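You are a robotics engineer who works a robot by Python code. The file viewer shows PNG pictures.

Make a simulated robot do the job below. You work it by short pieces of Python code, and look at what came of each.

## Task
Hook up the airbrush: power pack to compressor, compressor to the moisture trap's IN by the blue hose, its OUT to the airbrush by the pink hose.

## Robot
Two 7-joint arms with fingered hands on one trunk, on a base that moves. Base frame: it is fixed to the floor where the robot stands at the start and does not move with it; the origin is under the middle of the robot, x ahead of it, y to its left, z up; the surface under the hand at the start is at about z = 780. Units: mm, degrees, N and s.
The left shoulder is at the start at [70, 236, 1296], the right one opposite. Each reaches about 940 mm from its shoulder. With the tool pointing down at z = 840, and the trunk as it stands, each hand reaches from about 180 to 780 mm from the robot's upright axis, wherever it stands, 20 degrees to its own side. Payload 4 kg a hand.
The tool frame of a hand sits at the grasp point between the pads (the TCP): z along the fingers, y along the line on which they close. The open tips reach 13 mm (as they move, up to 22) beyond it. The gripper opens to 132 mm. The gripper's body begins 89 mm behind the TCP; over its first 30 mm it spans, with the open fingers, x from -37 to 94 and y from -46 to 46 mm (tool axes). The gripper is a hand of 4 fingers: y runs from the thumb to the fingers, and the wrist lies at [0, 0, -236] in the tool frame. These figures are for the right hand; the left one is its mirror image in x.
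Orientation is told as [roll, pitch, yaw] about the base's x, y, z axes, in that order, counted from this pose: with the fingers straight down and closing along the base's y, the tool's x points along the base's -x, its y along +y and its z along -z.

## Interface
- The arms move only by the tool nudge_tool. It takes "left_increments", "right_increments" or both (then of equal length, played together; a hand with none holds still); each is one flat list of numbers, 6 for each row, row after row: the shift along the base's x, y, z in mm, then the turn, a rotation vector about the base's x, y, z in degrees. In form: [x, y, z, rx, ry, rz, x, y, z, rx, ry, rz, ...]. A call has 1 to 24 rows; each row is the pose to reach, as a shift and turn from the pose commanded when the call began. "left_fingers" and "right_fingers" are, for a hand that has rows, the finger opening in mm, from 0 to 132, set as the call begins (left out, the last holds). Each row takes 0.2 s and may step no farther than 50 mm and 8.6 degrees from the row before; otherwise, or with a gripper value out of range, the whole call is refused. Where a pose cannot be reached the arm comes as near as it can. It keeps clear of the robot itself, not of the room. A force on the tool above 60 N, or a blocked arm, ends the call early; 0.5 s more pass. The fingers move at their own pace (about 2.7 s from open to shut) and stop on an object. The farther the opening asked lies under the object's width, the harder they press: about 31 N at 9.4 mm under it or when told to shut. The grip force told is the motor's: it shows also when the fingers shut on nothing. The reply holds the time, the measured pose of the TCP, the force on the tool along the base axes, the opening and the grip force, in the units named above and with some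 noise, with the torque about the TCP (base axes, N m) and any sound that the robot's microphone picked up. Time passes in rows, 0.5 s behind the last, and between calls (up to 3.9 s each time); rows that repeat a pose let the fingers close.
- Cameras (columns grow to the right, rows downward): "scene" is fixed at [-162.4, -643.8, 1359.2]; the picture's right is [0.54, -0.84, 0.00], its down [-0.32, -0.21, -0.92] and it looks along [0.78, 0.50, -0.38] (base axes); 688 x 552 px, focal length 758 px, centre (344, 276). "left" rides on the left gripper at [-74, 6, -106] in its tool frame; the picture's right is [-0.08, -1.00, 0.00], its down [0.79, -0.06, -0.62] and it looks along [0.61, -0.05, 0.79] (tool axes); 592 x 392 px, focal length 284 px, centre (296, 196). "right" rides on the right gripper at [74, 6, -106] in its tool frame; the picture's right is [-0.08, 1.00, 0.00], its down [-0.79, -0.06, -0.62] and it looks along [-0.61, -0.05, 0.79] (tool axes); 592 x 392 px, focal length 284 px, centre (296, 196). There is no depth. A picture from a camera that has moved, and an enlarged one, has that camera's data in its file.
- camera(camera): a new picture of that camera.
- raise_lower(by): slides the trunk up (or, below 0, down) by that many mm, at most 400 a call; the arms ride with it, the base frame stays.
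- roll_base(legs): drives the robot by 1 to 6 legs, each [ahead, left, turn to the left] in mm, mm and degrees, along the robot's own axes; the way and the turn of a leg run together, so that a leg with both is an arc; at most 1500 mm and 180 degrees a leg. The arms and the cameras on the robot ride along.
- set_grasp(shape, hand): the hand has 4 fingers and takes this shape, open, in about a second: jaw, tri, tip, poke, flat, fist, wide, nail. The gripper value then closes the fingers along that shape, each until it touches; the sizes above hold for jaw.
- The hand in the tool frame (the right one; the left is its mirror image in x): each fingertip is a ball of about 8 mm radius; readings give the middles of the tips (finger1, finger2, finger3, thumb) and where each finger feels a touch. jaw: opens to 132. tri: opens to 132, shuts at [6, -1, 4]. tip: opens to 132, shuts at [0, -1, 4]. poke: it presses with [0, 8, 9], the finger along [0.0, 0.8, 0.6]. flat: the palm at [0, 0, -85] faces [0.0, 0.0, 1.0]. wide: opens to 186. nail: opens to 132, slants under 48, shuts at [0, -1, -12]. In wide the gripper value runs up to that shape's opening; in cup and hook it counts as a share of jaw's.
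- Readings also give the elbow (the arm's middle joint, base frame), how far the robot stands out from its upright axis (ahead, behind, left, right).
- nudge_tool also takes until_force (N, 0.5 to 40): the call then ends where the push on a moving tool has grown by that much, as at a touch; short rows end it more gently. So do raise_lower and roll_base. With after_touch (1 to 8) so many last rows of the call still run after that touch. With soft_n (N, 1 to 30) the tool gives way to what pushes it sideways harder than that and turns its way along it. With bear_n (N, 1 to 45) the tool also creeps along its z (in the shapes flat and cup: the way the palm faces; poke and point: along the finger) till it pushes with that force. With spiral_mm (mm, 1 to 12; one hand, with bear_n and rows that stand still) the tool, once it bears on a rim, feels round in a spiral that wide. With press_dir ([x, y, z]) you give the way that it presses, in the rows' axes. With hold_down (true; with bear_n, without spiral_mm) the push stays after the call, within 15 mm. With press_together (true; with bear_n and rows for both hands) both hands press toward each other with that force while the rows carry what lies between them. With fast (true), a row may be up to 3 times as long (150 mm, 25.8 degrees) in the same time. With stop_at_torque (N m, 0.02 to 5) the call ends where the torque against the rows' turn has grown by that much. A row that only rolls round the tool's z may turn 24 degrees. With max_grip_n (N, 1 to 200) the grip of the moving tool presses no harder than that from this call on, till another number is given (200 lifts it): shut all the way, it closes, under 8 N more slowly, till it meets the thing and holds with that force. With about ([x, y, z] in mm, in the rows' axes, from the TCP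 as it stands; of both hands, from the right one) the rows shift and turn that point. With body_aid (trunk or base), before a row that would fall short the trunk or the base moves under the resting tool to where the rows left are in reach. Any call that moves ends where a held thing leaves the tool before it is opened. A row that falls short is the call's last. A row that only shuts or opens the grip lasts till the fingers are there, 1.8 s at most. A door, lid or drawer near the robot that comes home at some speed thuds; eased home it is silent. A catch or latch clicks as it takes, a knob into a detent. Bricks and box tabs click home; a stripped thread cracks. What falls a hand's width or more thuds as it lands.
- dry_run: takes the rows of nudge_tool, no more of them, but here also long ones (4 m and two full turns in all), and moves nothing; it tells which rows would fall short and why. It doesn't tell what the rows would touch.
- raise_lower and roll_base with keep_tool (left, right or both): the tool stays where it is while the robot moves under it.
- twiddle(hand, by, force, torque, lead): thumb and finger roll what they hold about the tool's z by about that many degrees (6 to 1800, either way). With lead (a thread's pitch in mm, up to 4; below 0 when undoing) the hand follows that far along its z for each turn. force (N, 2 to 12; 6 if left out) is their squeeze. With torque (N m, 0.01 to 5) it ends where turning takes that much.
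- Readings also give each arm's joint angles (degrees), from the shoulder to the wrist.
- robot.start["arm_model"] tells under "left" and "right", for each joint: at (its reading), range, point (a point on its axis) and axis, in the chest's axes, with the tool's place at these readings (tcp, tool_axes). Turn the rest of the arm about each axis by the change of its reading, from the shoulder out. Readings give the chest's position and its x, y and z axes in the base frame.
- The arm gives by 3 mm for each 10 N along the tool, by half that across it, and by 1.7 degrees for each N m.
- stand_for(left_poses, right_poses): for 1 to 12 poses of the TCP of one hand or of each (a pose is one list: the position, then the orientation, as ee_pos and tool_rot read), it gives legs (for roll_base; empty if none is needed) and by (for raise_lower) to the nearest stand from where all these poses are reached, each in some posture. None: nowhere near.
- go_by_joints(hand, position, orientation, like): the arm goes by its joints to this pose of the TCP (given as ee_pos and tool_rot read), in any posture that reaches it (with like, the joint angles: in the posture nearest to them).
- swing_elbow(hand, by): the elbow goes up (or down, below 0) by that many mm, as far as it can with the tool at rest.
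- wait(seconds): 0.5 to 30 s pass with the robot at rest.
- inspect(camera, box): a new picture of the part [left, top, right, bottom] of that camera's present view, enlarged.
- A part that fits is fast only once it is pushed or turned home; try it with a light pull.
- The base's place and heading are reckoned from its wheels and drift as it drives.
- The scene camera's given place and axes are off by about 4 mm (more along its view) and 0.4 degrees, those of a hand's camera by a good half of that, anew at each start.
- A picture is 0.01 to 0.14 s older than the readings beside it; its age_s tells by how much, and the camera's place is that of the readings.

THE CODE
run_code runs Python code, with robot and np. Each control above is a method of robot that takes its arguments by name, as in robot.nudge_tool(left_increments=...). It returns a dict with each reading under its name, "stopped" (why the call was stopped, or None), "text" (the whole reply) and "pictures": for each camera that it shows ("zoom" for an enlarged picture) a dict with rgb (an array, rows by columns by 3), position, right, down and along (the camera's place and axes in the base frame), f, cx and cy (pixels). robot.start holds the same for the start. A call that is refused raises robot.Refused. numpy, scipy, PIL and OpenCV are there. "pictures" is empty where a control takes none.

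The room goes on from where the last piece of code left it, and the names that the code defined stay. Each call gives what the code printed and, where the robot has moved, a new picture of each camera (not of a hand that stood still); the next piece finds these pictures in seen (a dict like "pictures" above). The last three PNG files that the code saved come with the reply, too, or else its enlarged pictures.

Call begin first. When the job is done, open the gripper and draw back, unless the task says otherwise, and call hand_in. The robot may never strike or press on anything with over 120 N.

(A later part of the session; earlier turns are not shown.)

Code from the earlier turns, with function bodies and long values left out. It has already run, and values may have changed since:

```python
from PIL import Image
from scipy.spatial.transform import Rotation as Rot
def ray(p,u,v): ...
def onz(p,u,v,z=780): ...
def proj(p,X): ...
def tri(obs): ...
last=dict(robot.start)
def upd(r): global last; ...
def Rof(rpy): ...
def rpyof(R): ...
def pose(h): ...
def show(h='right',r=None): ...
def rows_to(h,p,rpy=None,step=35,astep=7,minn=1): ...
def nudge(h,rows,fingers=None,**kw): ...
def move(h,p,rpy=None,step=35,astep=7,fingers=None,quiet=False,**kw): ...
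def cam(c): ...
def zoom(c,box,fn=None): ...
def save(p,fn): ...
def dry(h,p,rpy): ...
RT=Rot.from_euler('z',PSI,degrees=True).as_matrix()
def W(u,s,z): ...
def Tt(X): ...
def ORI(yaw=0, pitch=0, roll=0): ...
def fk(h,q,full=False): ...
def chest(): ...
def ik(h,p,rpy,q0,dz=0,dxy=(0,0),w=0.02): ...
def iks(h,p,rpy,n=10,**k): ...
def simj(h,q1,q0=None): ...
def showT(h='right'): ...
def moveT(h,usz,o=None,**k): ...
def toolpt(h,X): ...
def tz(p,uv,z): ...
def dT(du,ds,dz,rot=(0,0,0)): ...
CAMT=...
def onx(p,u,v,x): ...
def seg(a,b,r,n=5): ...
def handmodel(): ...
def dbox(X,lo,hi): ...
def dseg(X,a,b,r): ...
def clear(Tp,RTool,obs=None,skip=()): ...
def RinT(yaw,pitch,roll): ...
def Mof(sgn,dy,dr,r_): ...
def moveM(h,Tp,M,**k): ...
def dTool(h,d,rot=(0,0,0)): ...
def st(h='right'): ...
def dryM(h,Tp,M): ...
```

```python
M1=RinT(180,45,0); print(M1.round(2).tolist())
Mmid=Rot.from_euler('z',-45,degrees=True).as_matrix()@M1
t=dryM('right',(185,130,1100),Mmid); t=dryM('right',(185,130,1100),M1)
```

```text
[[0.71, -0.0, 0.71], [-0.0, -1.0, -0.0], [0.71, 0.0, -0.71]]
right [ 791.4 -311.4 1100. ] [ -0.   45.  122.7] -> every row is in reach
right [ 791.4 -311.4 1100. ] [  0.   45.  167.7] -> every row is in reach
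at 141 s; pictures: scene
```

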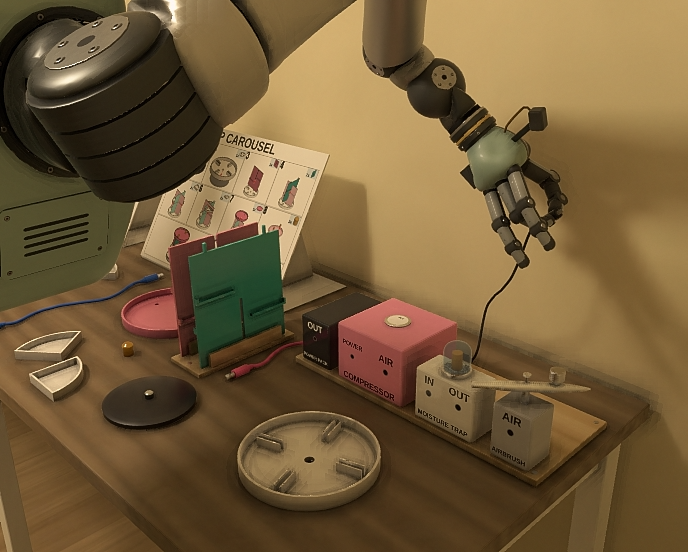

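```python
Mm=Rot.from_euler('z',-20,degrees=True).as_matrix()@RinT(180,50,0)
moveM('right',np.array([185,135,1105.]),Mm,step=12,astep=5); st(); print(last['right_joint angles'],last['trunk travel left (down, up)'])
r=upd(robot.raise_lower(by=90)); st()
r=upd(robot.raise_lower(by=100)); st()
```

```text
right t 143.4 T [ 185.7  132.9 1107.9] err [ 0.7 -2.1  2.9] F(T) [ 0.6 -0.3 -0.6] w 8.8 g 6.1 stop None
t 143.4 T [ 185.7  132.9 1107.9] w 8.8 g 6.1 tips [0.4, 10.9, -10.7] [-0.2, -15.5, -12.2] touch [None, [1.0, 5.7, -11.9], None, [-1.4, -8.2, -11.8]] F [ 0.6 -0.3 -0.6] None
[131.5, 21.6, -131.5, 114.3, -67.2, -22.7, -73.1] [-740.0, 200.0]
t 145.7 T [ 186.   134.9 1194.9] w 9.2 g 6.5 tips [-0.5, 12.6, -9.7] [0.3, -13.8, -13.9] touch [None, [0.6, 6.0, -11.2], None, [-0.9, -7.1, -12.4]] F [-0.5 -0.6 -0.7] None
t 148.0 T [ 186.8  134.8 1297.1] w 9.3 g 5.8 tips [-0.5, 12.6, -9.7] [-0.3, -15.3, -12.9] touch [None, [1.2, 6.8, -10.8], None, [-0.7, -7.8, -14.1]] F [ 0.4 -0.  -0.3] None
at 149 s; pictures: scene, right, left
```

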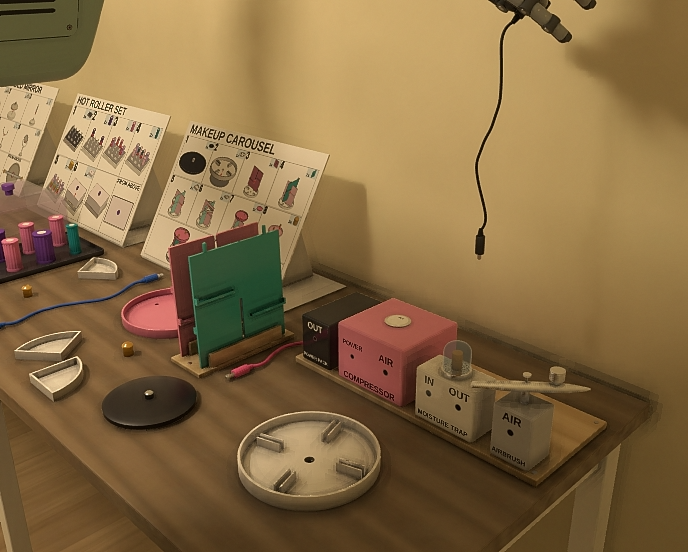

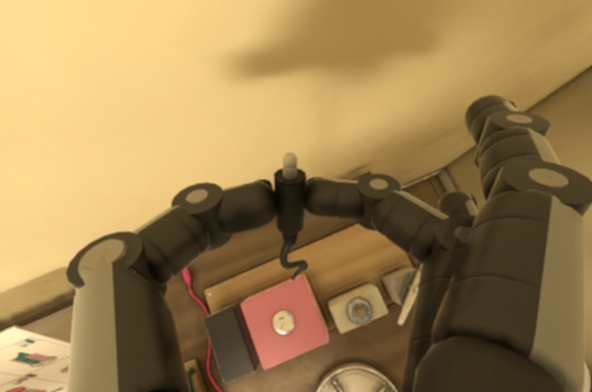

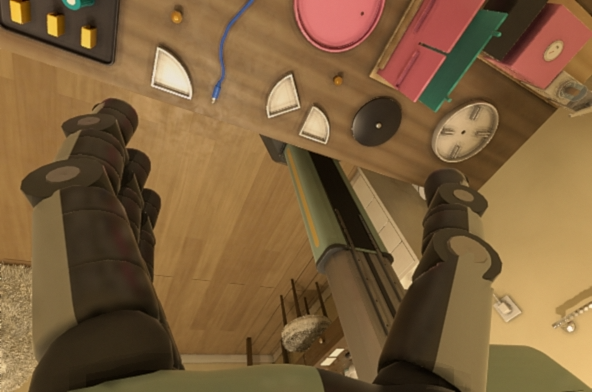

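```python
r=upd(robot.roll_base(legs=[[-110,0,0]])); st()
r=upd(robot.roll_base(legs=[[-120,0,0]])); st(); print(r['robot x, y, heading'],r['right_joint angles'])
for yaw in (160,200,230):
    Mx=Rot.from_euler('z',yaw-180,degrees=True).as_matrix()@RinT(180,40,0)
    dryM('right',(-270,190,1140),Mx)
```

```text
t 150.7 T [  71.8  136.1 1299.3] w 9.1 g 6.0 tips [0.1, 11.5, -12.6] [-0.7, -16.3, -12.0] touch [None, [0.8, 5.5, -10.9], None, [-1.4, -7.6, -12.8]] F [-0.5  0.4 -0.6] None
t 153.2 T [ -46.4  136.4 1297.6] w 9.2 g 5.9 tips [0.4, 11.1, -10.8] [-0.5, -15.0, -12.4] touch [None, [-0.3, 5.0, -11.6], None, [-1.4, -7.7, -13.2]] F [ 0.2 -0.9  0.6] None
[-21.4, 76.8, -12.0] [131.2, 21.8, -131.1, 114.2, -67.6, -22.8, -73.3]
right [ 359.7 -155.8 1140. ] [  0.   40.  147.7] -> every row is in reach
right [ 359.7 -155.8 1140. ] [   0.    40.  -172.3] -> right hand would fall short: row 4, 5 (row 4: joint 4, 5 at its end (1 is at the shoulder); short by 9.0 mm and 1.0 degrees; the last pose is in reach with the trunk moved by -300.0 mm; with body_aid the robot looks for a place from which the rows are in reach)
right [ 359.7 -155.8 1140. ] [   0.    40.  -142.3] -> right hand would fall short: row 6 (row 6: joint 3, 4, 7 at its end (1 is at the shoulder); short by 6.0 mm and 2.0 degrees; another posture of the arm reaches the last pose; with body_aid the robot looks for a place from which the rows are in reach)
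at 155 s; pictures: scene, right, left
```

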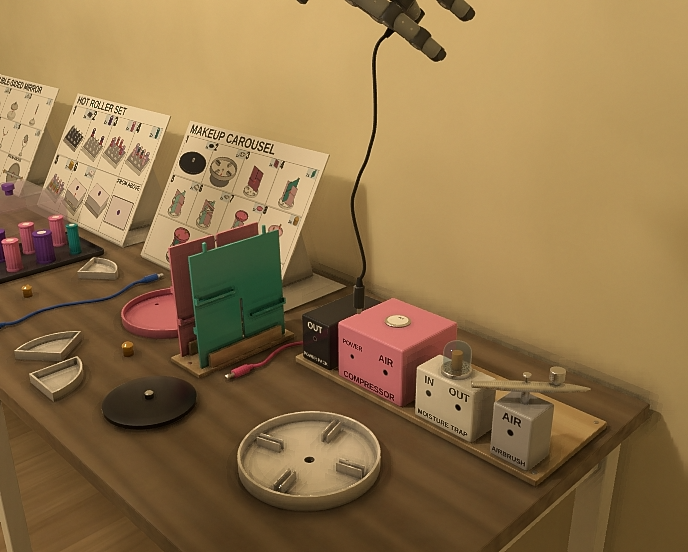

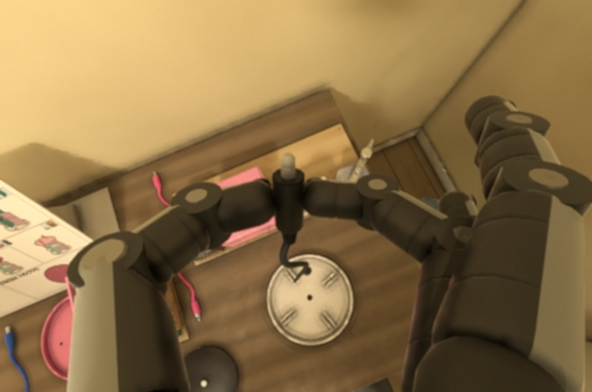

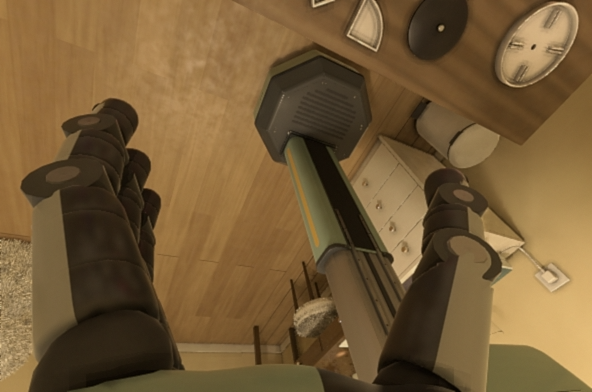

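```python
X,e=tri([(seen['scene'],360,312),(seen['right'],308,272)]); off=Tt(X)-Tt(pose('right')[0]); print(Tt(X),off,e)
Mx=Rot.from_euler('z',-20,degrees=True).as_matrix()@RinT(180,45,0)
tg=np.array([-295,215,830])-off; print(tg); dryM('right',tg,Mx)
moveM('right',np.array([-150,170,1260.]),Mx,step=12,astep=4); st()
moveM('right',tg,Mx,step=10,astep=4); st(); upd(robot.wait(seconds=1.5)); print(last['right_joint angles'])
```

```text
[-95.8 159.3 982.7] [ -49.4   22.8 -314.9] [array([-0.4,  0. ]), array([ 0.2, -0.3])]
[-245.6  192.2 1144.9]
right [ 384.  -158.9 1144.9] [  0.   45.  147.7] -> every row is in reach
right t 158.6 T [-149.5  167.9 1260.9] err [ 0.5 -2.1  0.9] F(T) [-0.6  0.5 -0.1] w 8.6 g 5.5 stop None
t 158.6 T [-149.5  167.9 1260.9] w 8.6 g 5.5 tips [0.4, 11.1, -10.8] [-0.5, -15.0, -12.4] touch [None, [0.1, 6.0, -10.8], None, [-1.0, -7.4, -12.3]] F [-0.6  0.5 -0.1] None
right t 162.8 T [-243.5  193.6 1144.3] err [ 2.1  1.4 -0.6] F(T) [-0.3  0.3  0.1] w 8.6 g 5.3 stop None
t 162.8 T [-243.5  193.6 1144.3] w 8.6 g 5.3 tips [0.4, 11.1, -10.8] [-0.5, -15.0, -12.4] touch [None, [-0.1, 5.0, -10.8], None, [-1.2, -7.8, -11.2]] F [-0.3  0.3  0.1] None
[121.9, -12.2, -136.2, 138.7, -75.4, -27.3, -13.2]
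at 165 s; pictures: scene, right
```

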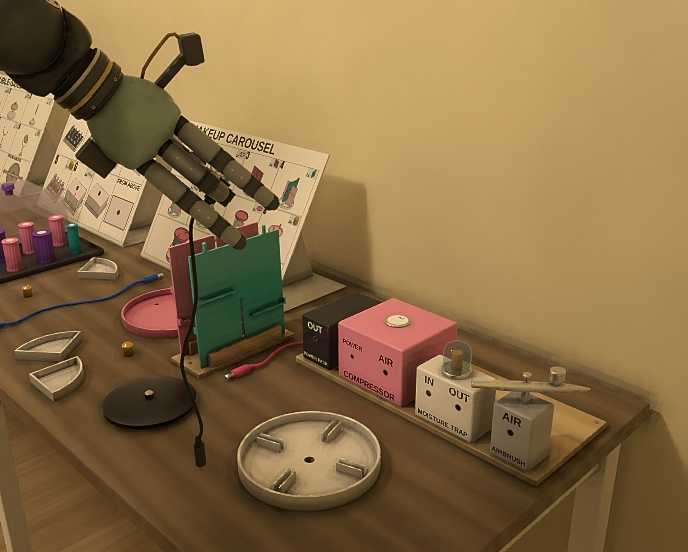

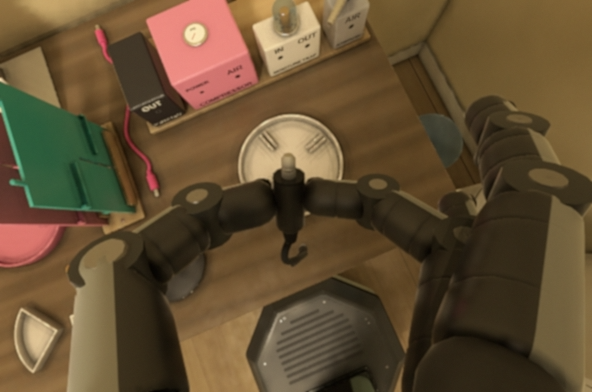

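```python
def Myp(yaw,pitch): return Rot.from_euler('z',yaw-180,degrees=True).as_matrix()@RinT(180,pitch,0)
def pathM(h,wps,step=10,astep=4,dry_=False,**k):
    # wps: list of (Tpos,M); one or more nudge calls through all way points
    p0,R0_=pose(h); P=[p0]; Q=[R0_]
    for Tp,M in wps:
        p1=W(*Tp);R1_=RT@M; rv=Rot.from_matrix(R1_@Q[-1].T).as_rotvec(degrees=True); a,A=P[-1],Q[-1]
        n=int(max(1,np.ceil(np.linalg.norm(p1-a)/step),np.ceil(np.linalg.norm(rv)/astep)))
        for i in range(1,n+1): P.append(a+(p1-a)*i/n); Q.append(Rot.from_rotvec(rv*i/n,degrees=True).as_matrix()@A)
    mk=lambda i,j:np.r_[P[j]-P[i],Rot.from_matrix(Q[j]@Q[i].T).as_rotvec(degrees=True)]
    if dry_:
        idx=np.unique(np.linspace(1,len(P)-1,min(24,len(P)-1)).astype(int))
        print(len(P),robot.dry_run(**{h+'_increments':[float(x) for j in idx for x in mk(0,j)]})['text'].split('\n')[0]); return
    i=0
    while i<len(P)-1:
        j=min(i+24,len(P)-1); r=nudge(h,[mk(i,m) for m in range(i+1,j+1)],**k); i=j
        if r['stopped']: break
    print('end err',Tt(pose(h)[0])-np.array(wps[-1][0]),[l for l in r['text'].split('\n') if 'short' in l or 'sound' in l]); return r
wps=[((-262,250,1135),Myp(140,42)),((-262,245,1100),Myp(135,42)),((-272,195,1075),Myp(120,38)),((-285,130,1010),Myp(105,30)),((-293,65,930),Myp(95,20)),((-295,15,850),Myp(90,8)),((-295,-2,815),Myp(90,2))]
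pathM('right',wps,dry_=True)
```

```text
53 every row is in reach
at 166 s; pictures: scene
```

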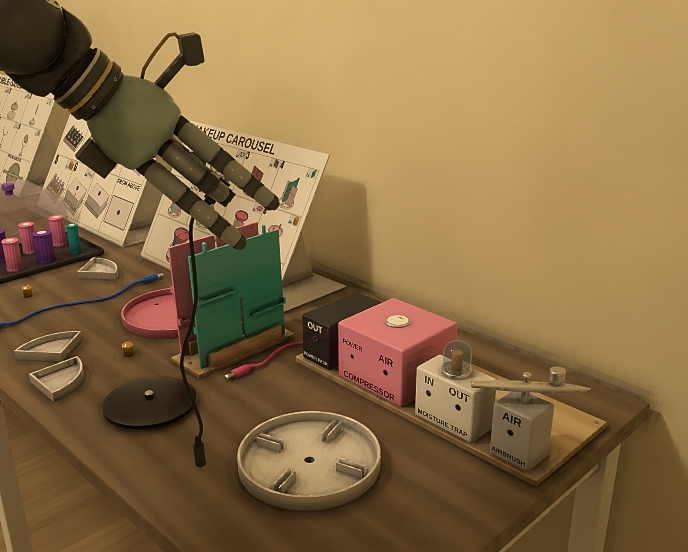

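```python
Rhigh=seen['right']
pathM('right',wps[:1]); upd(robot.wait(seconds=1)); pathM('right',wps[1:4]); st(); print(last['right_joint angles'])
```

```text
end err [-0.  -0.2 -0.4] []
end err [0.6 1.9 0.8] []
t 174.3 T [-284.4  131.9 1010.8] w 9.3 g 6.0 tips [0.2, 11.3, -12.8] [0.2, -15.0, -13.0] touch [None, [0.3, 4.6, -11.9], None, [-0.4, -8.1, -12.5]] F [ 0.1 -0.2 -0.3] None
[102.2, 1.5, -140.6, 115.2, -69.1, -6.8, 3.4]
at 175 s; pictures: scene, right
```

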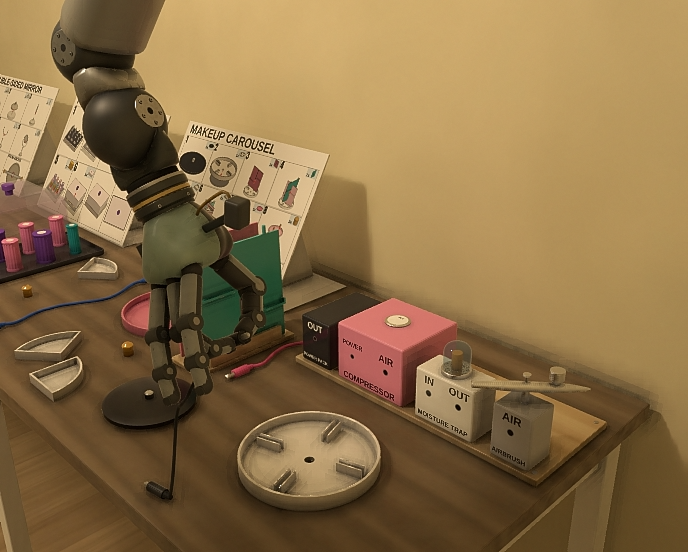

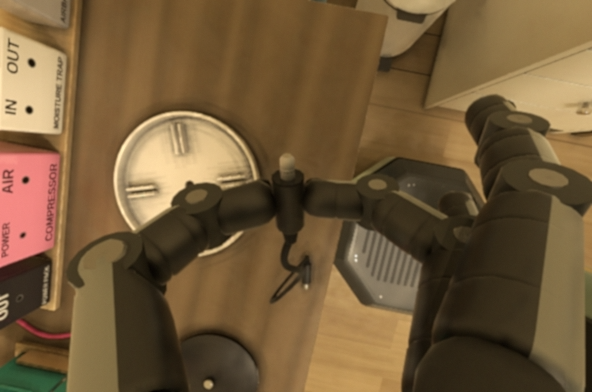

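```python
print(tz(seen['scene'],(146,483),788),tz(seen['scene'],(168,497),788),tz(seen['right'],(306,288),788),tz(seen['right'],(306,262),788), 'edge',tz(seen['right'],(308,380),782),tz(seen['right'],(387,16),782))
pathM('right',[((-275,65,935),Myp(92,20)),((-278,15,860),Myp(90,10))]); st()
```

```text
[-320.6  293.3  788. ] [-316.2  252.8  788. ] [-321.3  289.   788. ] [-314.1  254.1  788. ] edge [-352.2  425.1  782. ] [-345.9  -53.9  782. ]
end err [-0.5 -2.7 -1.5] []
t 184.8 T [-278.5   12.3  858.5] w 9.2 g 6.5 tips [0.2, 11.3, -12.8] [-0.5, -15.3, -11.4] touch [None, [0.6, 5.6, -12.1], None, [0.0, -8.1, -11.4]] F [ 0.2  0.7 -0.1] None
at 185 s; pictures: scene, right
```

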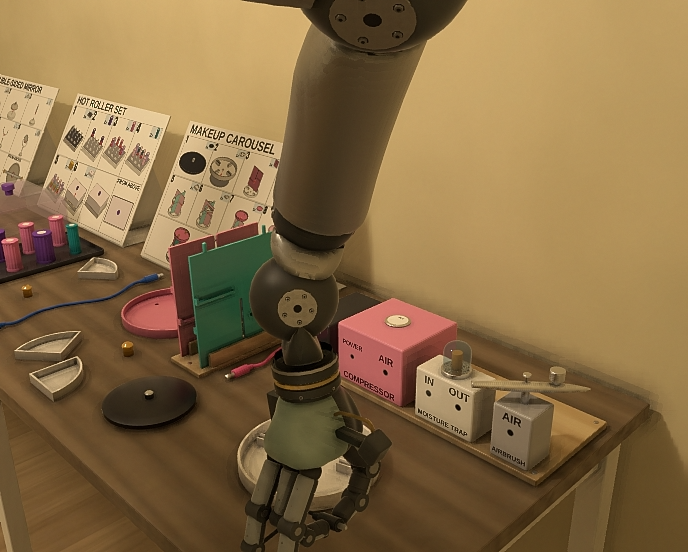

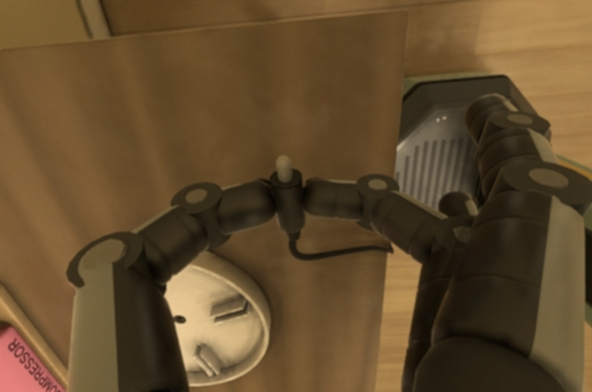

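```python
L=cam('left'); save(L,'a.png'); zoom('left',[420,30,592,145],'b.png'); zoom('scene',[100,420,300,552],'c.png')
```

```text
at 193 s; pictures: a.png, b.png, c.png
```

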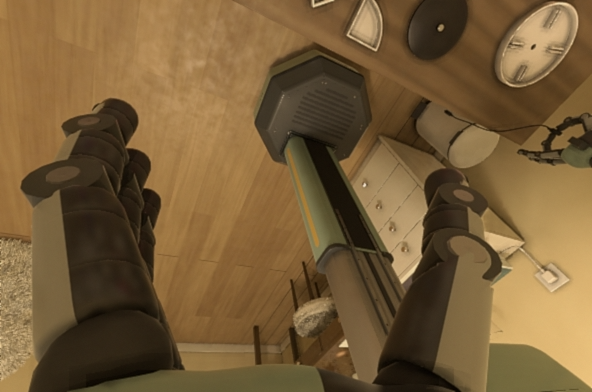

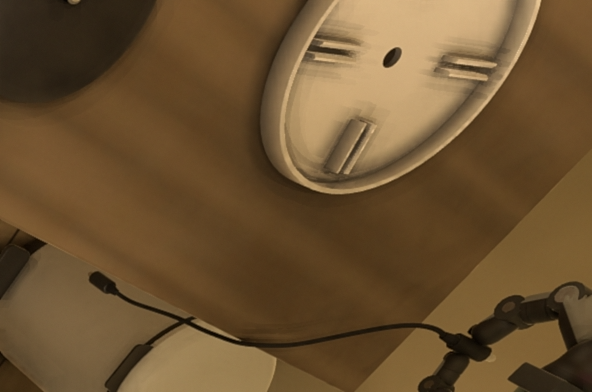

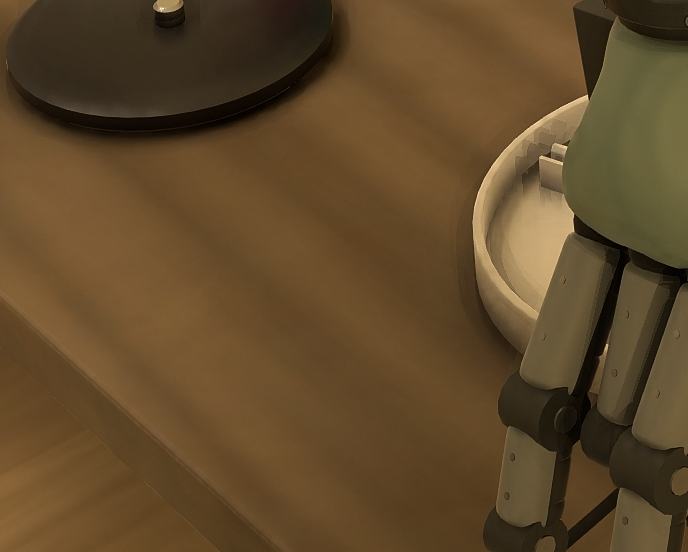

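```python
pathM('right',[((-290,50,930),Myp(100,22)),((-290,90,1040),Myp(100,35)),((-270,120,1150),Myp(90,42))]); st()
wps=[((-140,190,1160),Myp(75,40))]
pathM('right',wps,dry_=True)
pathM('right',wps); upd(robot.wait(seconds=1.5)); st(); print(last['right_joint angles'])
```

```text
end err [-0.3  2.7  0.7] []
t 205.5 T [-270.3  122.7 1150.7] w 9.0 g 6.3 tips [0.0, 11.4, -10.5] [0.3, -14.9, -13.4] touch [None, [0.3, 6.3, -12.7], None, [0.2, -7.0, -11.7]] F [ 0.2 -1.1 -0.3] None
16 right hand would fall short: row 14, 15 (row 14: joint 3, 5 at its end (1 is at the shoulder); short by 7.0 mm and 1.0 degrees; no clear posture reaches the last pose from here; it does with the base 100.0 mm ahead and 0.0 to the left; it does with the tool turned by [-5.0, -10.0, 10.0] degrees about the base axes; with body_aid the robot looks for a place from which the rows are in reach)
end err [-16.   -7.2  -1.5] ['right hand out of reach, approached as far as the arm can: row 14 (row 14: joint 3, 5 at its end (1 is at the shoulder); short by 7.0 mm and 1.0 degrees)']
t 211.8 T [-156.   181.2 1159.2] w 8.3 g 5.8 tips [0.0, 11.4, -10.5] [0.1, -15.2, -11.5] touch [None, [-0.4, 4.7, -11.5], None, [0.0, -8.4, -12.7]] F [ 0.2  0.  -0.2] None
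[112.4, -16.4, -147.1, 72.2, -82.8, 40.3, -12.2]
at 212 s; pictures: scene, right
```

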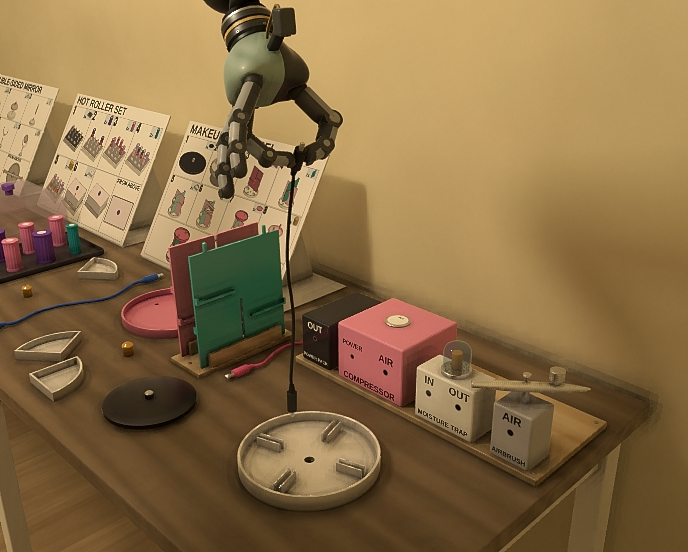

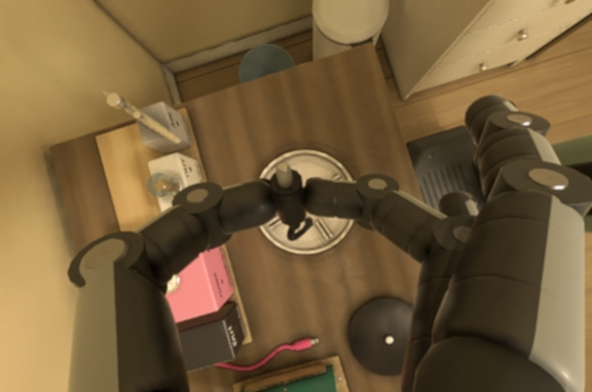

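```python
X,e=tri([(seen['scene'],292,414),(seen['right'],306,222)]); print(Tt(X),e)
wps=[((-152,178,1112),Myp(78,38)),((-175,135,1080),Myp(75,33)),((-205,85,1010),Myp(72,25)),((-235,40,930),Myp(70,15)),((-255,5,850),Myp(70,5))]
pathM('right',wps,dry_=True)
pathM('right',wps); st(); print(last['right_joint angles'])
zoom('left',[440,0,592,130],'b.png');
```

```text
[-148.3  219.7  839.6] [array([ 2.7, -0. ]), array([1.9, 0.9])]
41 every row is in reach
end err [ 0.8 -1.   0.2] []
t 221.6 T [-254.2    4.   850.2] w 8.3 g 6.3 tips [0.0, 11.4, -10.5] [0.1, -15.2, -11.5] touch [None, [0.3, 4.8, -10.7], None, [-0.2, -8.1, -12.3]] F [ 0.1 -0.4 -0.2] None
[74.3, 45.6, -123.5, 90.3, -49.4, -13.3, -25.3]
at 222 s; pictures: scene, right, b.png
```

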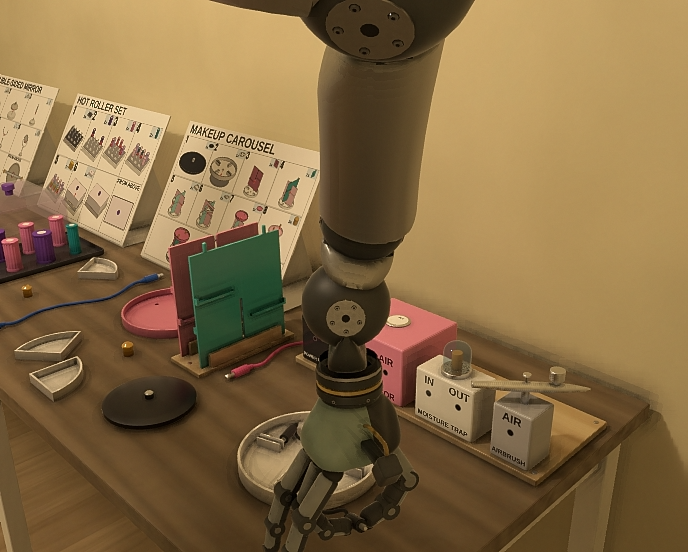

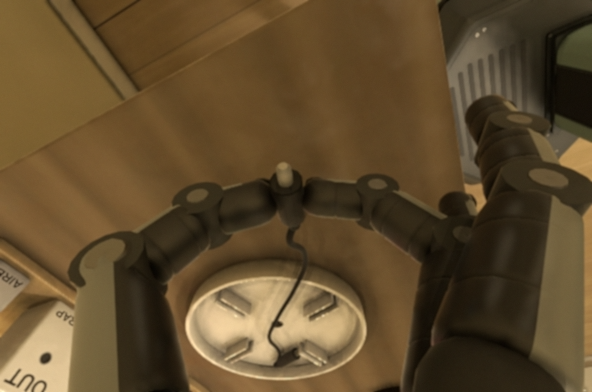

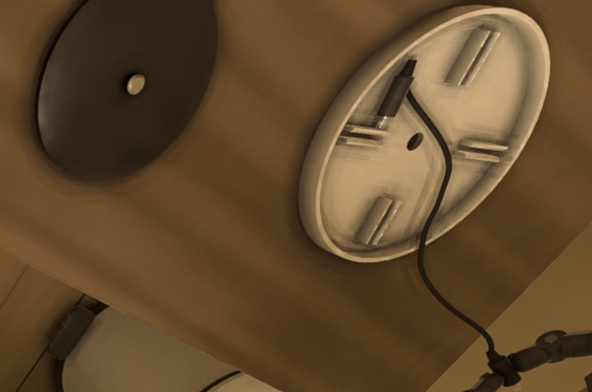

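```python
moveM('right',np.array([-258,-5,800.]),Myp(70,0),step=8,until_force=3); st(); print(last['right_fingertips'])
r=nudge('right',[[0]*6]*4,fingers=8,max_grip_n=200); st(); print(last['right_fingertips'])
upd(robot.wait(seconds=2)); st(); print(last['right_fingertips'])
```

```text
right t 224.1 T [-256.7   -4.6  798.9] err [ 1.3  0.4 -1.1] F(T) [ 0.  -0.1  0.3] w 8.3 g 5.7 stop None
t 224.1 T [-256.7   -4.6  798.9] w 8.3 g 5.7 tips [0.0, 11.4, -10.5] [0.1, -15.2, -11.5] touch [None, [0.6, 4.4, -10.5], None, [0.5, -6.9, -11.8]] F [ 0.  -0.1  0.3] None
[[22.8, 78.4, 2.4], [0.0, 11.4, -10.5], [-22.3, 78.0, 3.3], [0.1, -15.2, -11.5]]
t 225.5 T [-256.9   -5.   798.9] w 9.6 g 0.2 tips [-0.3, 12.3, -11.2] [0.1, -15.2, -11.5] touch [None, [-0.2, 6.1, -10.9], None, [0.4, -7.6, -12.8]] F [-0.   0.1 -0.3] None
[[23.3, 79.0, 2.4], [-0.3, 12.3, -11.2], [-22.8, 79.5, 3.0], [0.1, -15.2, -11.5]]
t 228.1 T [-256.9   -5.   798.9] w 9.3 g 4.0 tips [-0.3, 12.3, -11.2] [0.1, -15.2, -11.5] touch [None, [0.1, 5.9, -10.4], None, [0.3, -6.7, -12.0]] F [-0.1  0.1 -0. ] None
[[23.2, 85.4, 1.3], [-0.3, 12.3, -11.2], [-23.0, 84.3, 1.4], [0.1, -15.2, -11.5]]
at 228 s; pictures: scene, right
```

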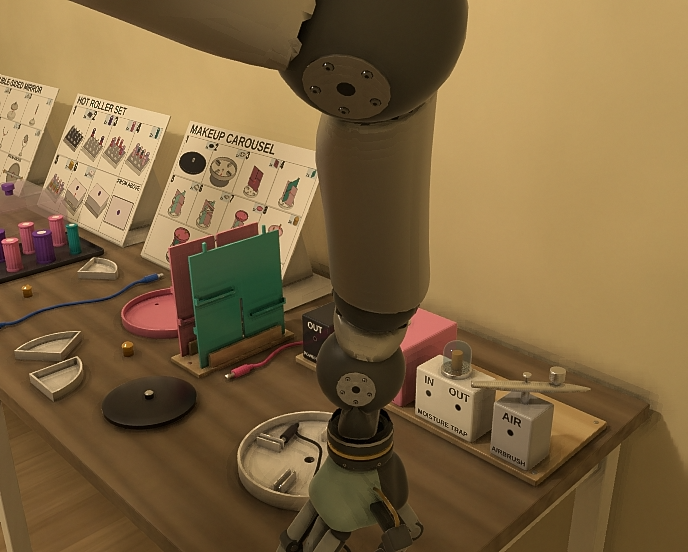

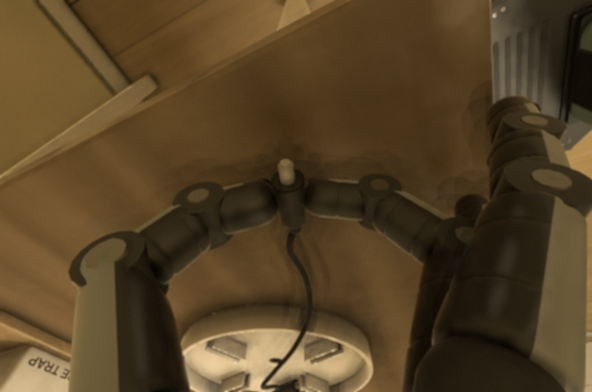

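```python
def st2(h='right'): st(h); print('    spare',last[h+'_fingertips'][0],last[h+'_fingertips'][2])
upd(robot.wait(seconds=2)); st2()
r=nudge('right',[[0]*6]*4,fingers=4.5); st2()
for i in range(3): upd(robot.wait(seconds=2)); st2()
zoom('right',[230,140,365,230],'a.png')
```

```text
t 230.1 T [-256.9   -5.   798.9] w 9.3 g 4.0 tips [-0.3, 12.3, -11.2] [0.1, -15.2, -11.5] touch [None, [0.1, 6.2, -10.7], None, [-0.3, -7.1, -11.9]] F [ 0.1  0.1 -0. ] None
    spare [23.1, 88.3, -2.1] [-23.0, 88.2, -2.2]
t 231.3 T [-256.9   -5.   798.9] w 7.8 g 12.0 tips [-0.2, 11.1, -11.9] [0.5, -13.4, -13.1] touch [None, [0.5, 6.3, -12.1], None, [0.3, -7.4, -11.7]] F [ 0.2 -0.2  0.1] None
    spare [22.7, 77.6, 3.8] [-22.5, 78.5, 3.1]
t 233.3 T [-256.9   -5.   798.9] w 7.8 g 11.3 tips [-0.3, 11.4, -11.4] [-0.2, -13.6, -11.7] touch [None, [-0.4, 5.8, -11.8], None, [0.2, -6.4, -11.6]] F [0.2 0.2 0. ] None
    spare [22.6, 77.1, 3.6] [-23.0, 77.5, 3.9]
t 235.3 T [-256.9   -5.   798.9] w 7.8 g 10.8 tips [-0.3, 11.4, -11.4] [-0.2, -13.6, -11.7] touch [None, [-0.1, 5.2, -11.9], None, [0.0, -7.3, -12.3]] F [ 0.3 -0.1 -0.1] None
    spare [22.6, 77.1, 3.6] [-23.0, 77.5, 3.9]
t 237.3 T [-256.9   -5.   798.9] w 7.8 g 10.9 tips [-0.3, 11.4, -11.4] [-0.2, -13.6, -11.7] touch [None, [0.2, 6.0, -11.4], None, [0.1, -6.5, -11.8]] F [-0.  0. -0.] None
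    spare [22.6, 77.1, 3.6] [-23.0, 77.5, 3.9]
at 237 s; pictures: scene, a.png
```

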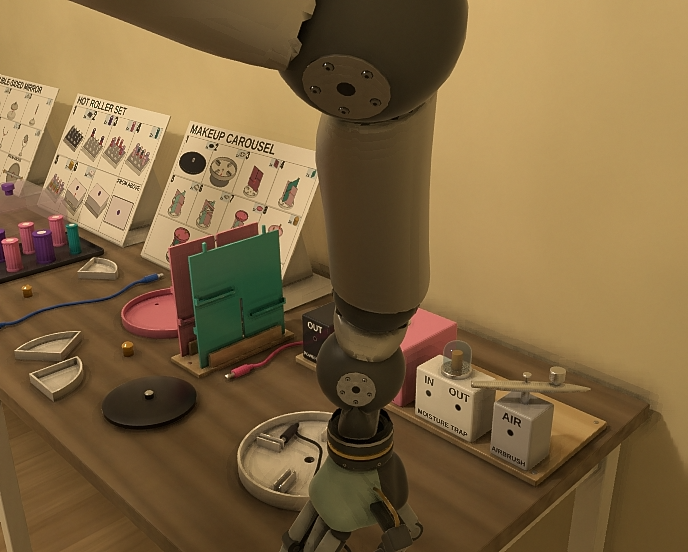

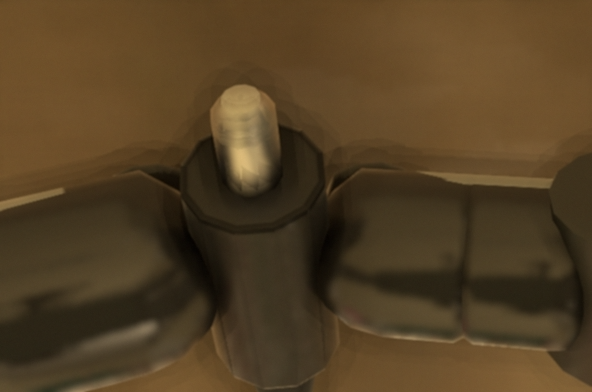

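```python
Mr=Myp(70,0)@Rot.from_euler('x',-10,degrees=True).as_matrix(); print(Mr[:,1])
moveM('right',np.array([-258,-5,799.]),Mr,step=4,astep=4)
r=nudge('right',[dT(0,0,-2*(i+1)) for i in range(8)],until_force=2); st2()
r=nudge('right',[[0]*6]*4,fingers=28); st2()
r=nudge('right',[dT(0,0,10*(i+1)) for i in range(6)])
```

```text
[-0.9  0.3  0.2]
right t 238.4 T [-259.9   -4.7  799.5] err [-1.9  0.3  0.5] F(T) [-0.2 -1.  -0.4] w 7.8 g 10.6 stop None
t 240.6 T [-260.7   -4.6  783.3] w 7.8 g 11.0 tips [-0.3, 11.4, -11.4] [-0.2, -13.6, -11.7] touch [None, [-0.3, 5.0, -12.1], None, [0.0, -7.6, -12.0]] F [-0.2 -0.8 -0.3] None
    spare [22.6, 77.1, 3.6] [-23.0, 77.5, 3.9]
t 242.7 T [-260.7   -4.5  783.3] w 28.7 g 0.0 tips [0.5, 21.5, -10.5] [0.5, -23.2, -12.2] touch None F [-0.  0.  0.] None
    spare [22.9, 102.0, -11.5] [-23.8, 101.9, -12.1]
at 244 s; pictures: scene, right
```

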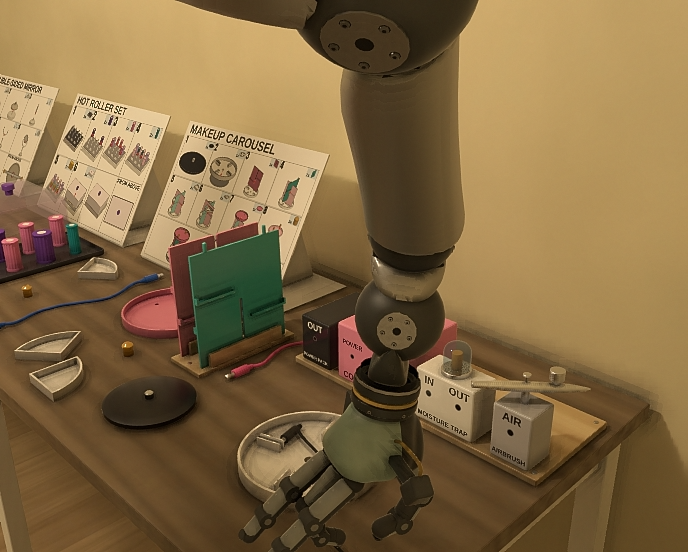

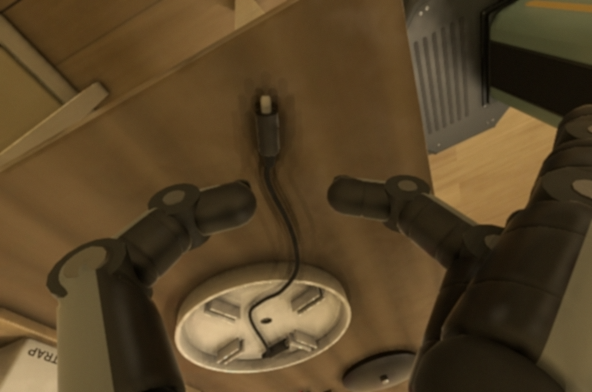

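```python
Rplug=seen['right']
moveT('right',(-230,40,930),(20,-10,0))
r=upd(robot.raise_lower(by=-190,keep_tool='right')); print(r['stopped'],r['chest position'],r['left_ee_pos'])
V=[]
for pos,o in [((-110,60,930),(0,-35,0)),((-110,250,930),(0,-35,0)),((-90,310,890),(0,-50,0)),((-90,170,890),(0,-50,0)),((-90,30,890),(0,-50,0))]:
    moveT('right',pos,o,fingers=70); nudge('right',[[0]*6]); V.append(cam('right'))
print(last['right_joint angles'])
im=np.vstack([np.hstack([V[0]['rgb'],V[1]['rgb']]),np.hstack([V[2]['rgb'],V[3]['rgb']])]); Image.fromarray(im).save('a.png')
```

```text
right t 246.3 T [-229.7   38.8  927.7] rot [0.1, -10.2, 7.7] F(T) [ 0.2 -0.6  0.4] w 28.7 g 0.0 stop None
None [-20.9, 76.5, 1261.8] [398.1, 476.6, 1121.9]
  OFF TARGET [-2.   3.  -3.2] []
right t 251.6 T [-112.6   62.5  926.8] rot [0.0, -34.9, -12.6] F(T) [-0.6 -0.6  0.2] w 70.5 g 0.0 stop None
  OFF TARGET [ 2.  -3.5  2.9] []
right t 253.7 T [-107.3  247.   932.9] rot [-0.1, -35.0, -12.1] F(T) [-0.8  0.4 -0.1] w 70.5 g 0.1 stop None
right t 255.3 T [-90.1 312.2 889.1] rot [0.4, -50.1, -12.5] F(T) [-0.1  0.2  0.4] w 70.5 g 0.1 stop None
right t 257.9 T [-88.6 167.8 887.9] rot [-0.3, -50.0, -12.0] F(T) [ 0.2 -0.3  0.4] w 70.5 g 0.0 stop None
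  OFF TARGET [-1.   3.5  1.8] []
right t 260.2 T [-91.7  33.2 891.8] rot [-0.2, -50.0, -12.1] F(T) [-0.4  0.6 -0.3] w 70.5 g 0.1 stop None
[89.2, 66.2, -123.1, 118.5, -11.9, -46.6, 21.7]
at 260 s; pictures: scene, right, left, a.png
```

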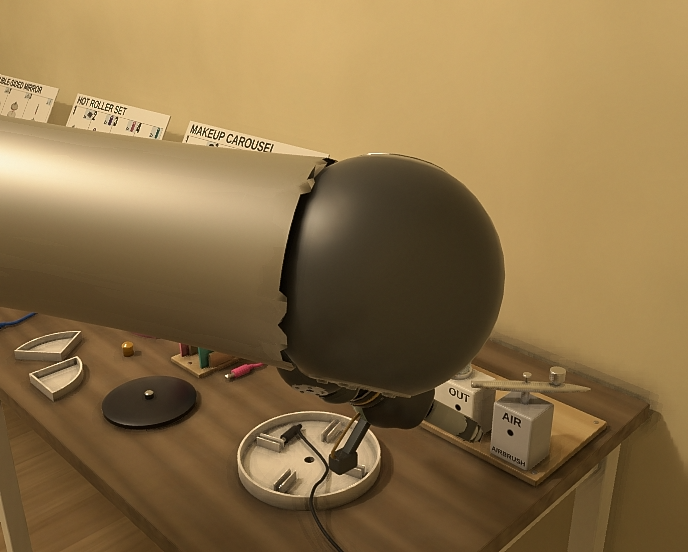

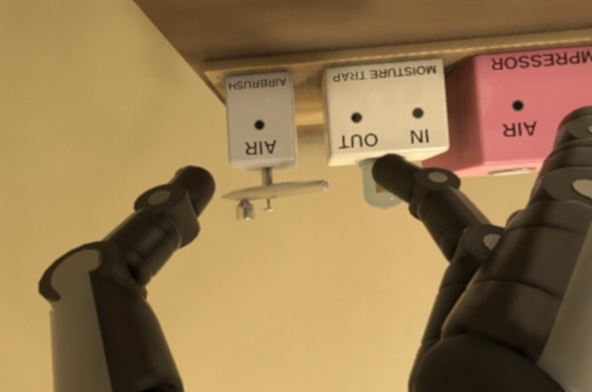

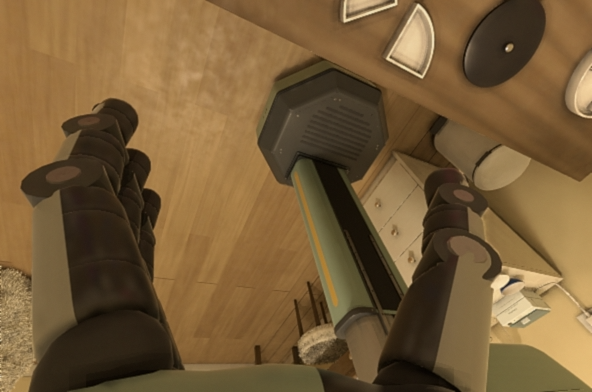

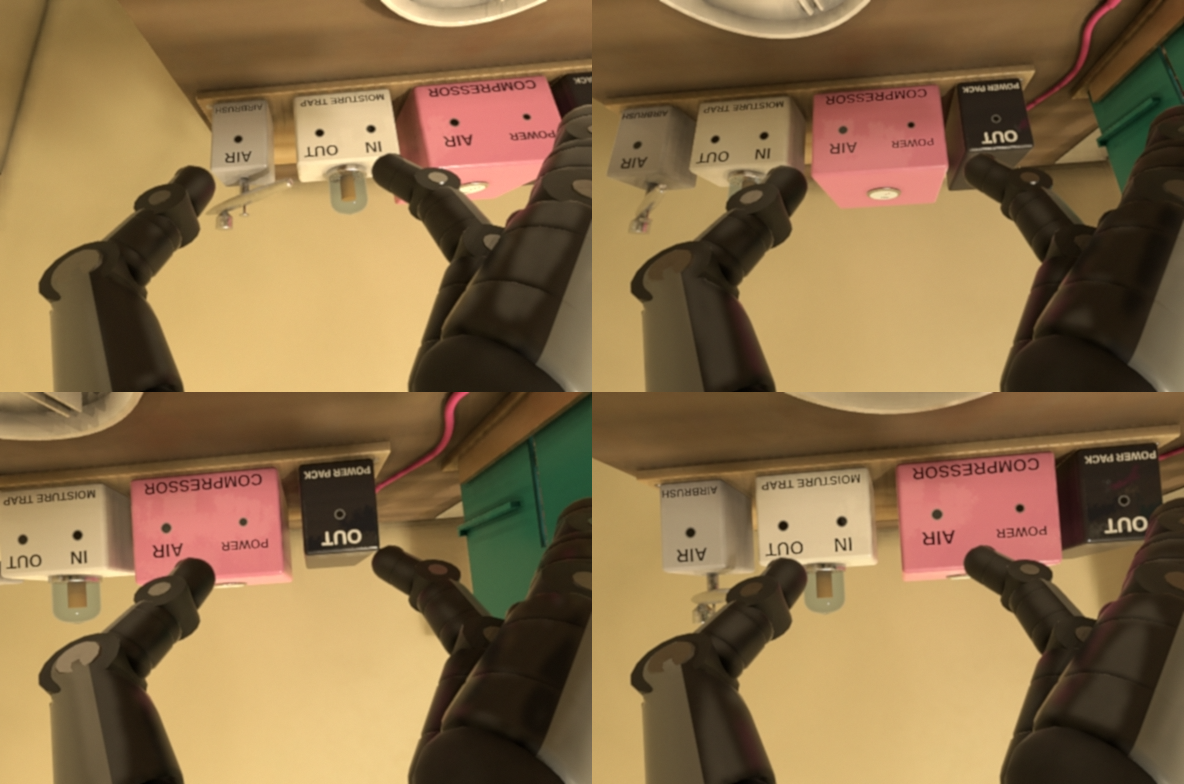

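```python
def blob(p,u,v,rad=6,dark=True):
    g=p['rgb'].astype(float).sum(2)
    for it in range(3):
        ys,xs=np.mgrid[int(round(v))-rad:int(round(v))+rad+1,int(round(u))-rad:int(round(u))+rad+1]
        w=g[ys,xs];m=np.hypot(xs-u,ys-v)<=rad; bg=np.median(w[np.hypot(xs-u,ys-v)>rad-1])
        w=np.clip((bg-w if dark else w-bg)-0.25*abs(bg-(w.min() if dark else w.max())),0,None)*m
        u,v=(w*xs).sum()/w.sum(),(w*ys).sum()/w.sum()
    return u+0.5,v+0.5
obs={'AIRb':[(0,238,139),(1,45,145),(3,98,140),(4,259,124)],'OUT':[(0,319,132),(1,123,139),(2,22,147),(3,191,133),(4,356,117)],'IN':[(0,371,128),(1,172,135),(2,77,143),(3,249,129),(4,418,112)],
'AIR':[(0,454,122),(1,251,130),(2,166,135),(3,345,122),(4,517,105)],'POWER':[(0,526,117),(1,319,124),(2,243,130),(3,427,116)],'PP':[(1,403.5,118.5),(2,339.5,122),(3,531.5,108)]}
PORT={};OB={}
for k,l in obs.items():
    OB[k]=[(V[i],*blob(V[i],u,v,7 if k!='PP' else 8,k!='PP')) for i,u,v in l]
    X,e=tri(OB[k]); PORT[k]=Tt(X); print(k,Tt(X),np.array(e).ravel())
def onu(p,uv,u0):
    o,d=ray(p,*uv); o=Tt(o); d=RT.T@d; return o+d*(u0-o[0])/d[0]
u0=np.mean([p[0] for p in PORT.values()])
for n,i,uv in [('block TR',4,(231,169)),('block TL',4,(297,164)),('trap TR',4,(329,165)),('trap TL',4,(448,151)),('comp TR',3,(311,189)),('comp TL',3,(469,174)),('PP TR',2,(305,162)),('PP TL',2,(378,155)),('PP bot',2,(300,72))]: print(n,onu(V[i],uv,u0))
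for n,l in dict(bowltop=[(4,382,208),(3,232,221),(2,78,230),(0,348,214)],tail=[(4,328,185),(0,293,184)],nozzle=[(4,222,196),(0,205,213)],gauge=[(1,291,193),(0,472,187)],rackTR=[(1,497,95),(2,461,90)]).items():
    X,e=tri([(V[i],u,v) for i,u,v in l]); print(n,Tt(X),np.array(e).ravel())
```

```text
AIRb [  7.8   1.7 837.5] [-0.5 -0.  -0.4  0.1  0.6 -0.1  0.5 -0.1]
OUT [  6.6  80.1 837.9] [-0.2 -0.2 -0.9  0.2  0.6 -0.7  0.3  0.4  0.4  0.3]
IN [  6.2 128.2 837.9] [-0.2 -0.3 -0.8  0.1  0.4 -0.6  0.6  0.4  0.1  0.3]
AIR [  5.9 204.2 837.7] [ 0.  -0.4 -0.7  0.1  0.3 -0.5  0.7  0.5 -0.3  0.4]
POWER [  6.2 268.1 837.5] [-0.2 -0.4 -0.6  0.3  0.3 -0.5  0.7  0.6]
PP [  6.3 346.1 837.1] [-0.5  0.2  0.3 -0.7  0.4  0.4]
block TR [  6.5 -23.6 872.2]
block TL [  6.5  30.2 871.7]
trap TR [  6.5  55.7 874.1]
trap TL [  6.5 149.2 869.1]
comp TR [  6.5 173.8 887.9]
comp TL [  6.5 295.3 883.7]
PP TR [  6.5 316.2 867.4]
PP TL [  6.5 374.2 865.9]
PP bot [  6.5 316.8 794. ]
bowltop [ 33.7 102.2 911.3] [ 0.3 -0.2  0.1  0.7  0.1 -0.3 -0.4 -0.2]
tail [ -2.5  53.5 890.6] [ 0.2 -0.1 -0.1  0.1]
nozzle [ 77.7 -54.4 890.2] [-0.1  0.   0.1 -0. ]
gauge [ 59.5 236.5 884.8] [-0.  0.  0. -0.]
rackTR [ 14.3 443.5 814.8] [ 3.9  0.9 -4.  -1.6]
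at 260 s; pictures: none, as the robot has not moved
```

```python
def hm(tt,td,tk,ft,fd,fk_,sp=(77.5,3.7),sd=(70,-21),sk=(56,-53)):
    P=lambda yz,x=0:(x,yz[0],yz[1]); S=[]
    S+=seg(P(tt),P(td),8.7,3)+[(np.array(P(td,x)),11) for x in (-3,3)]+seg(P(td),P(tk),11,4)+[(np.array(P(tk,x)),13) for x in (-3,3)]+seg(P(tk),(0,-33,-95),13)
    S+=seg(P(ft),P(fd),8.2,3)+[(np.array(P(fd,x)),10) for x in (-3,3)]+seg(P(fd),P(fk_),10,4)+seg(P(fk_),(0,28,-92),12)
    for x in (-23,23): S+=seg(P(sp,x),P(sd,x),8.3,3)+seg(P(sd,x),P(sk,x),11,4)+seg(P(sk,x),(x,28,-92),12,4)
    for x in (-17,17):
        for y in (-26,0,26):
            for z in (-109,-140,-170): S.append((np.array((x,y,z)),21))
    S+=[(np.array((78,6,-110)),20),(np.array((50,6,-120)),12),(np.array((-48,20,-120)),22),(np.array((0,0,-200)),42),(np.array((0,0,-236)),48)]
    return np.array([s[0] for s in S],float),np.array([s[1] for s in S],float)
yz=lambda u,v,x:tuple(onx(CAMT,u,v,x)[1:])
print('spare',yz(520,120,33),yz(545,178,34))
HM={'nail':hm((-14.5,-12.3),yz(196,194,10),yz(105,252,11),(11.4,-11.2),yz(378,183,10),yz(462,234,11),sd=yz(520,120,33),sk=yz(545,178,34)),
    'tip':hm((-14.5,3),yz(222,190,10),yz(136,246,11),(12,5),yz(350,179,10),yz(422,228,11),sd=yz(520,120,33),sk=yz(545,178,34))}
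PIN={'nail':np.array([0,-1.5,-11.]),'tip':np.array([0,-1.3,4.5])}
def dcyl(X,c,r,z1):
    a=np.hypot(X[:,0]-c[0],X[:,1]-c[1])-r;b=X[:,2]-z1
    return np.hypot(np.maximum(a,0),np.maximum(b,0))+np.minimum(np.maximum(a,b),0)
OBS={'table':lambda X:X[:,2]-782,'board':lambda X:dbox(X,(-6,-41,780),(177,392,794)),'brush':lambda X:dseg(X,(-2.5,53.5,890.6),(78,-54,890),6.5),'cup':lambda X:dseg(X,(50,-20,895),(50,-20,915),11),
 'block':lambda X:dbox(X,(6.5,-24,790),(56,30,872)),'trap':lambda X:dbox(X,(6.5,56,790),(62,150,872)),'comp':lambda X:dbox(X,(6.5,174,790),(116,296,886)),'PP':lambda X:dbox(X,(6.5,316,790),(120,375,867)),
 'bowl':lambda X:dseg(X,(34,103,870),(34,103,896),17),'dish':lambda X:dcyl(X,(-153,183),93,804),'rack':lambda X:dbox(X,(-128,462,780),(90,580,1000))}
def clearS(shape,Pp,M,obs=None,skip=()):
    HPs,HRs=HM[shape]; X=Pp+(HPs-PIN[shape])@M.T
    out={k:(f(X)-HRs).min() for k,f in (obs or OBS).items() if k not in skip}; k=min(out,key=out.get); return round(float(out[k]),1),k
for shape in ('nail','tip'):
  for k in PORT:
    line=shape+' '+k+': '
    for th in (0,15,30,45):
        b=max((clearS(shape,PORT[k]-[20,0,0],RinT(y_,-th,ro)),ro,y_) for ro in range(0,70,5) for y_ in (0,5))
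        line+=f' th{th} {b[0][0]} {b[0][1]} ro{b[1]} y{b[2]} |'
    print(line)
```

```text
spare (np.float64(72.09401643217402), np.float64(-22.425432530395568)) (np.float64(58.19559116395873), np.float64(-53.892900362009286))
nail AIRb:  th0 -0.3 brush ro65 y0 | th15 1.6 brush ro65 y0 | th30 3.5 table ro65 y0 | th45 3.8 brush ro60 y0 |
nail OUT:  th0 -2.9 trap ro40 y0 | th15 6.8 trap ro45 y5 | th30 9.2 bowl ro45 y0 | th45 11.9 trap ro40 y0 |
nail IN:  th0 -8.6 comp ro20 y5 | th15 -3.9 brush ro50 y0 | th30 7.6 comp ro55 y5 | th45 9.7 table ro55 y0 |
nail AIR:  th0 -6.0 bowl ro40 y5 | th15 3.4 comp ro55 y0 | th30 7.6 board ro60 y0 | th45 9.1 board ro55 y5 |
nail POWER:  th0 -3.3 comp ro35 y5 | th15 8.4 comp ro45 y0 | th30 10.6 comp ro50 y0 | th45 12.3 comp ro40 y0 |
nail PP:  th0 4.2 comp ro25 y0 | th15 9.6 PP ro10 y0 | th30 11.7 PP ro15 y0 | th45 12.2 PP ro45 y0 |
tip AIRb:  th0 3.9 brush ro65 y0 | th15 7.2 brush ro65 y5 | th30 10.2 block ro65 y5 | th45 10.5 block ro65 y5 |
tip OUT:  th0 1.7 bowl ro35 y0 | th15 10.7 trap ro45 y5 | th30 11.5 trap ro45 y0 | th45 11.7 trap ro65 y5 |
tip IN:  th0 -7.6 comp ro20 y5 | th15 7.0 brush ro50 y0 | th30 11.8 trap ro65 y0 | th45 12.1 trap ro65 y5 |
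tip AIR:  th0 -5.0 comp ro30 y5 | th15 10.1 bowl ro55 y0 | th30 12.1 comp ro65 y0 | th45 12.1 comp ro50 y5 |
tip POWER:  th0 4.3 comp ro35 y0 | th15 12.0 comp ro60 y0 | th30 11.9 comp ro55 y0 | th45 11.8 comp ro45 y5 |
tip PP:  th0 4.4 comp ro0 y0 | th15 11.9 PP ro60 y0 | th30 11.8 PP ro65 y0 | th45 12.0 PP ro65 y5 |
at 260 s; pictures: none, as the robot has not moved
```

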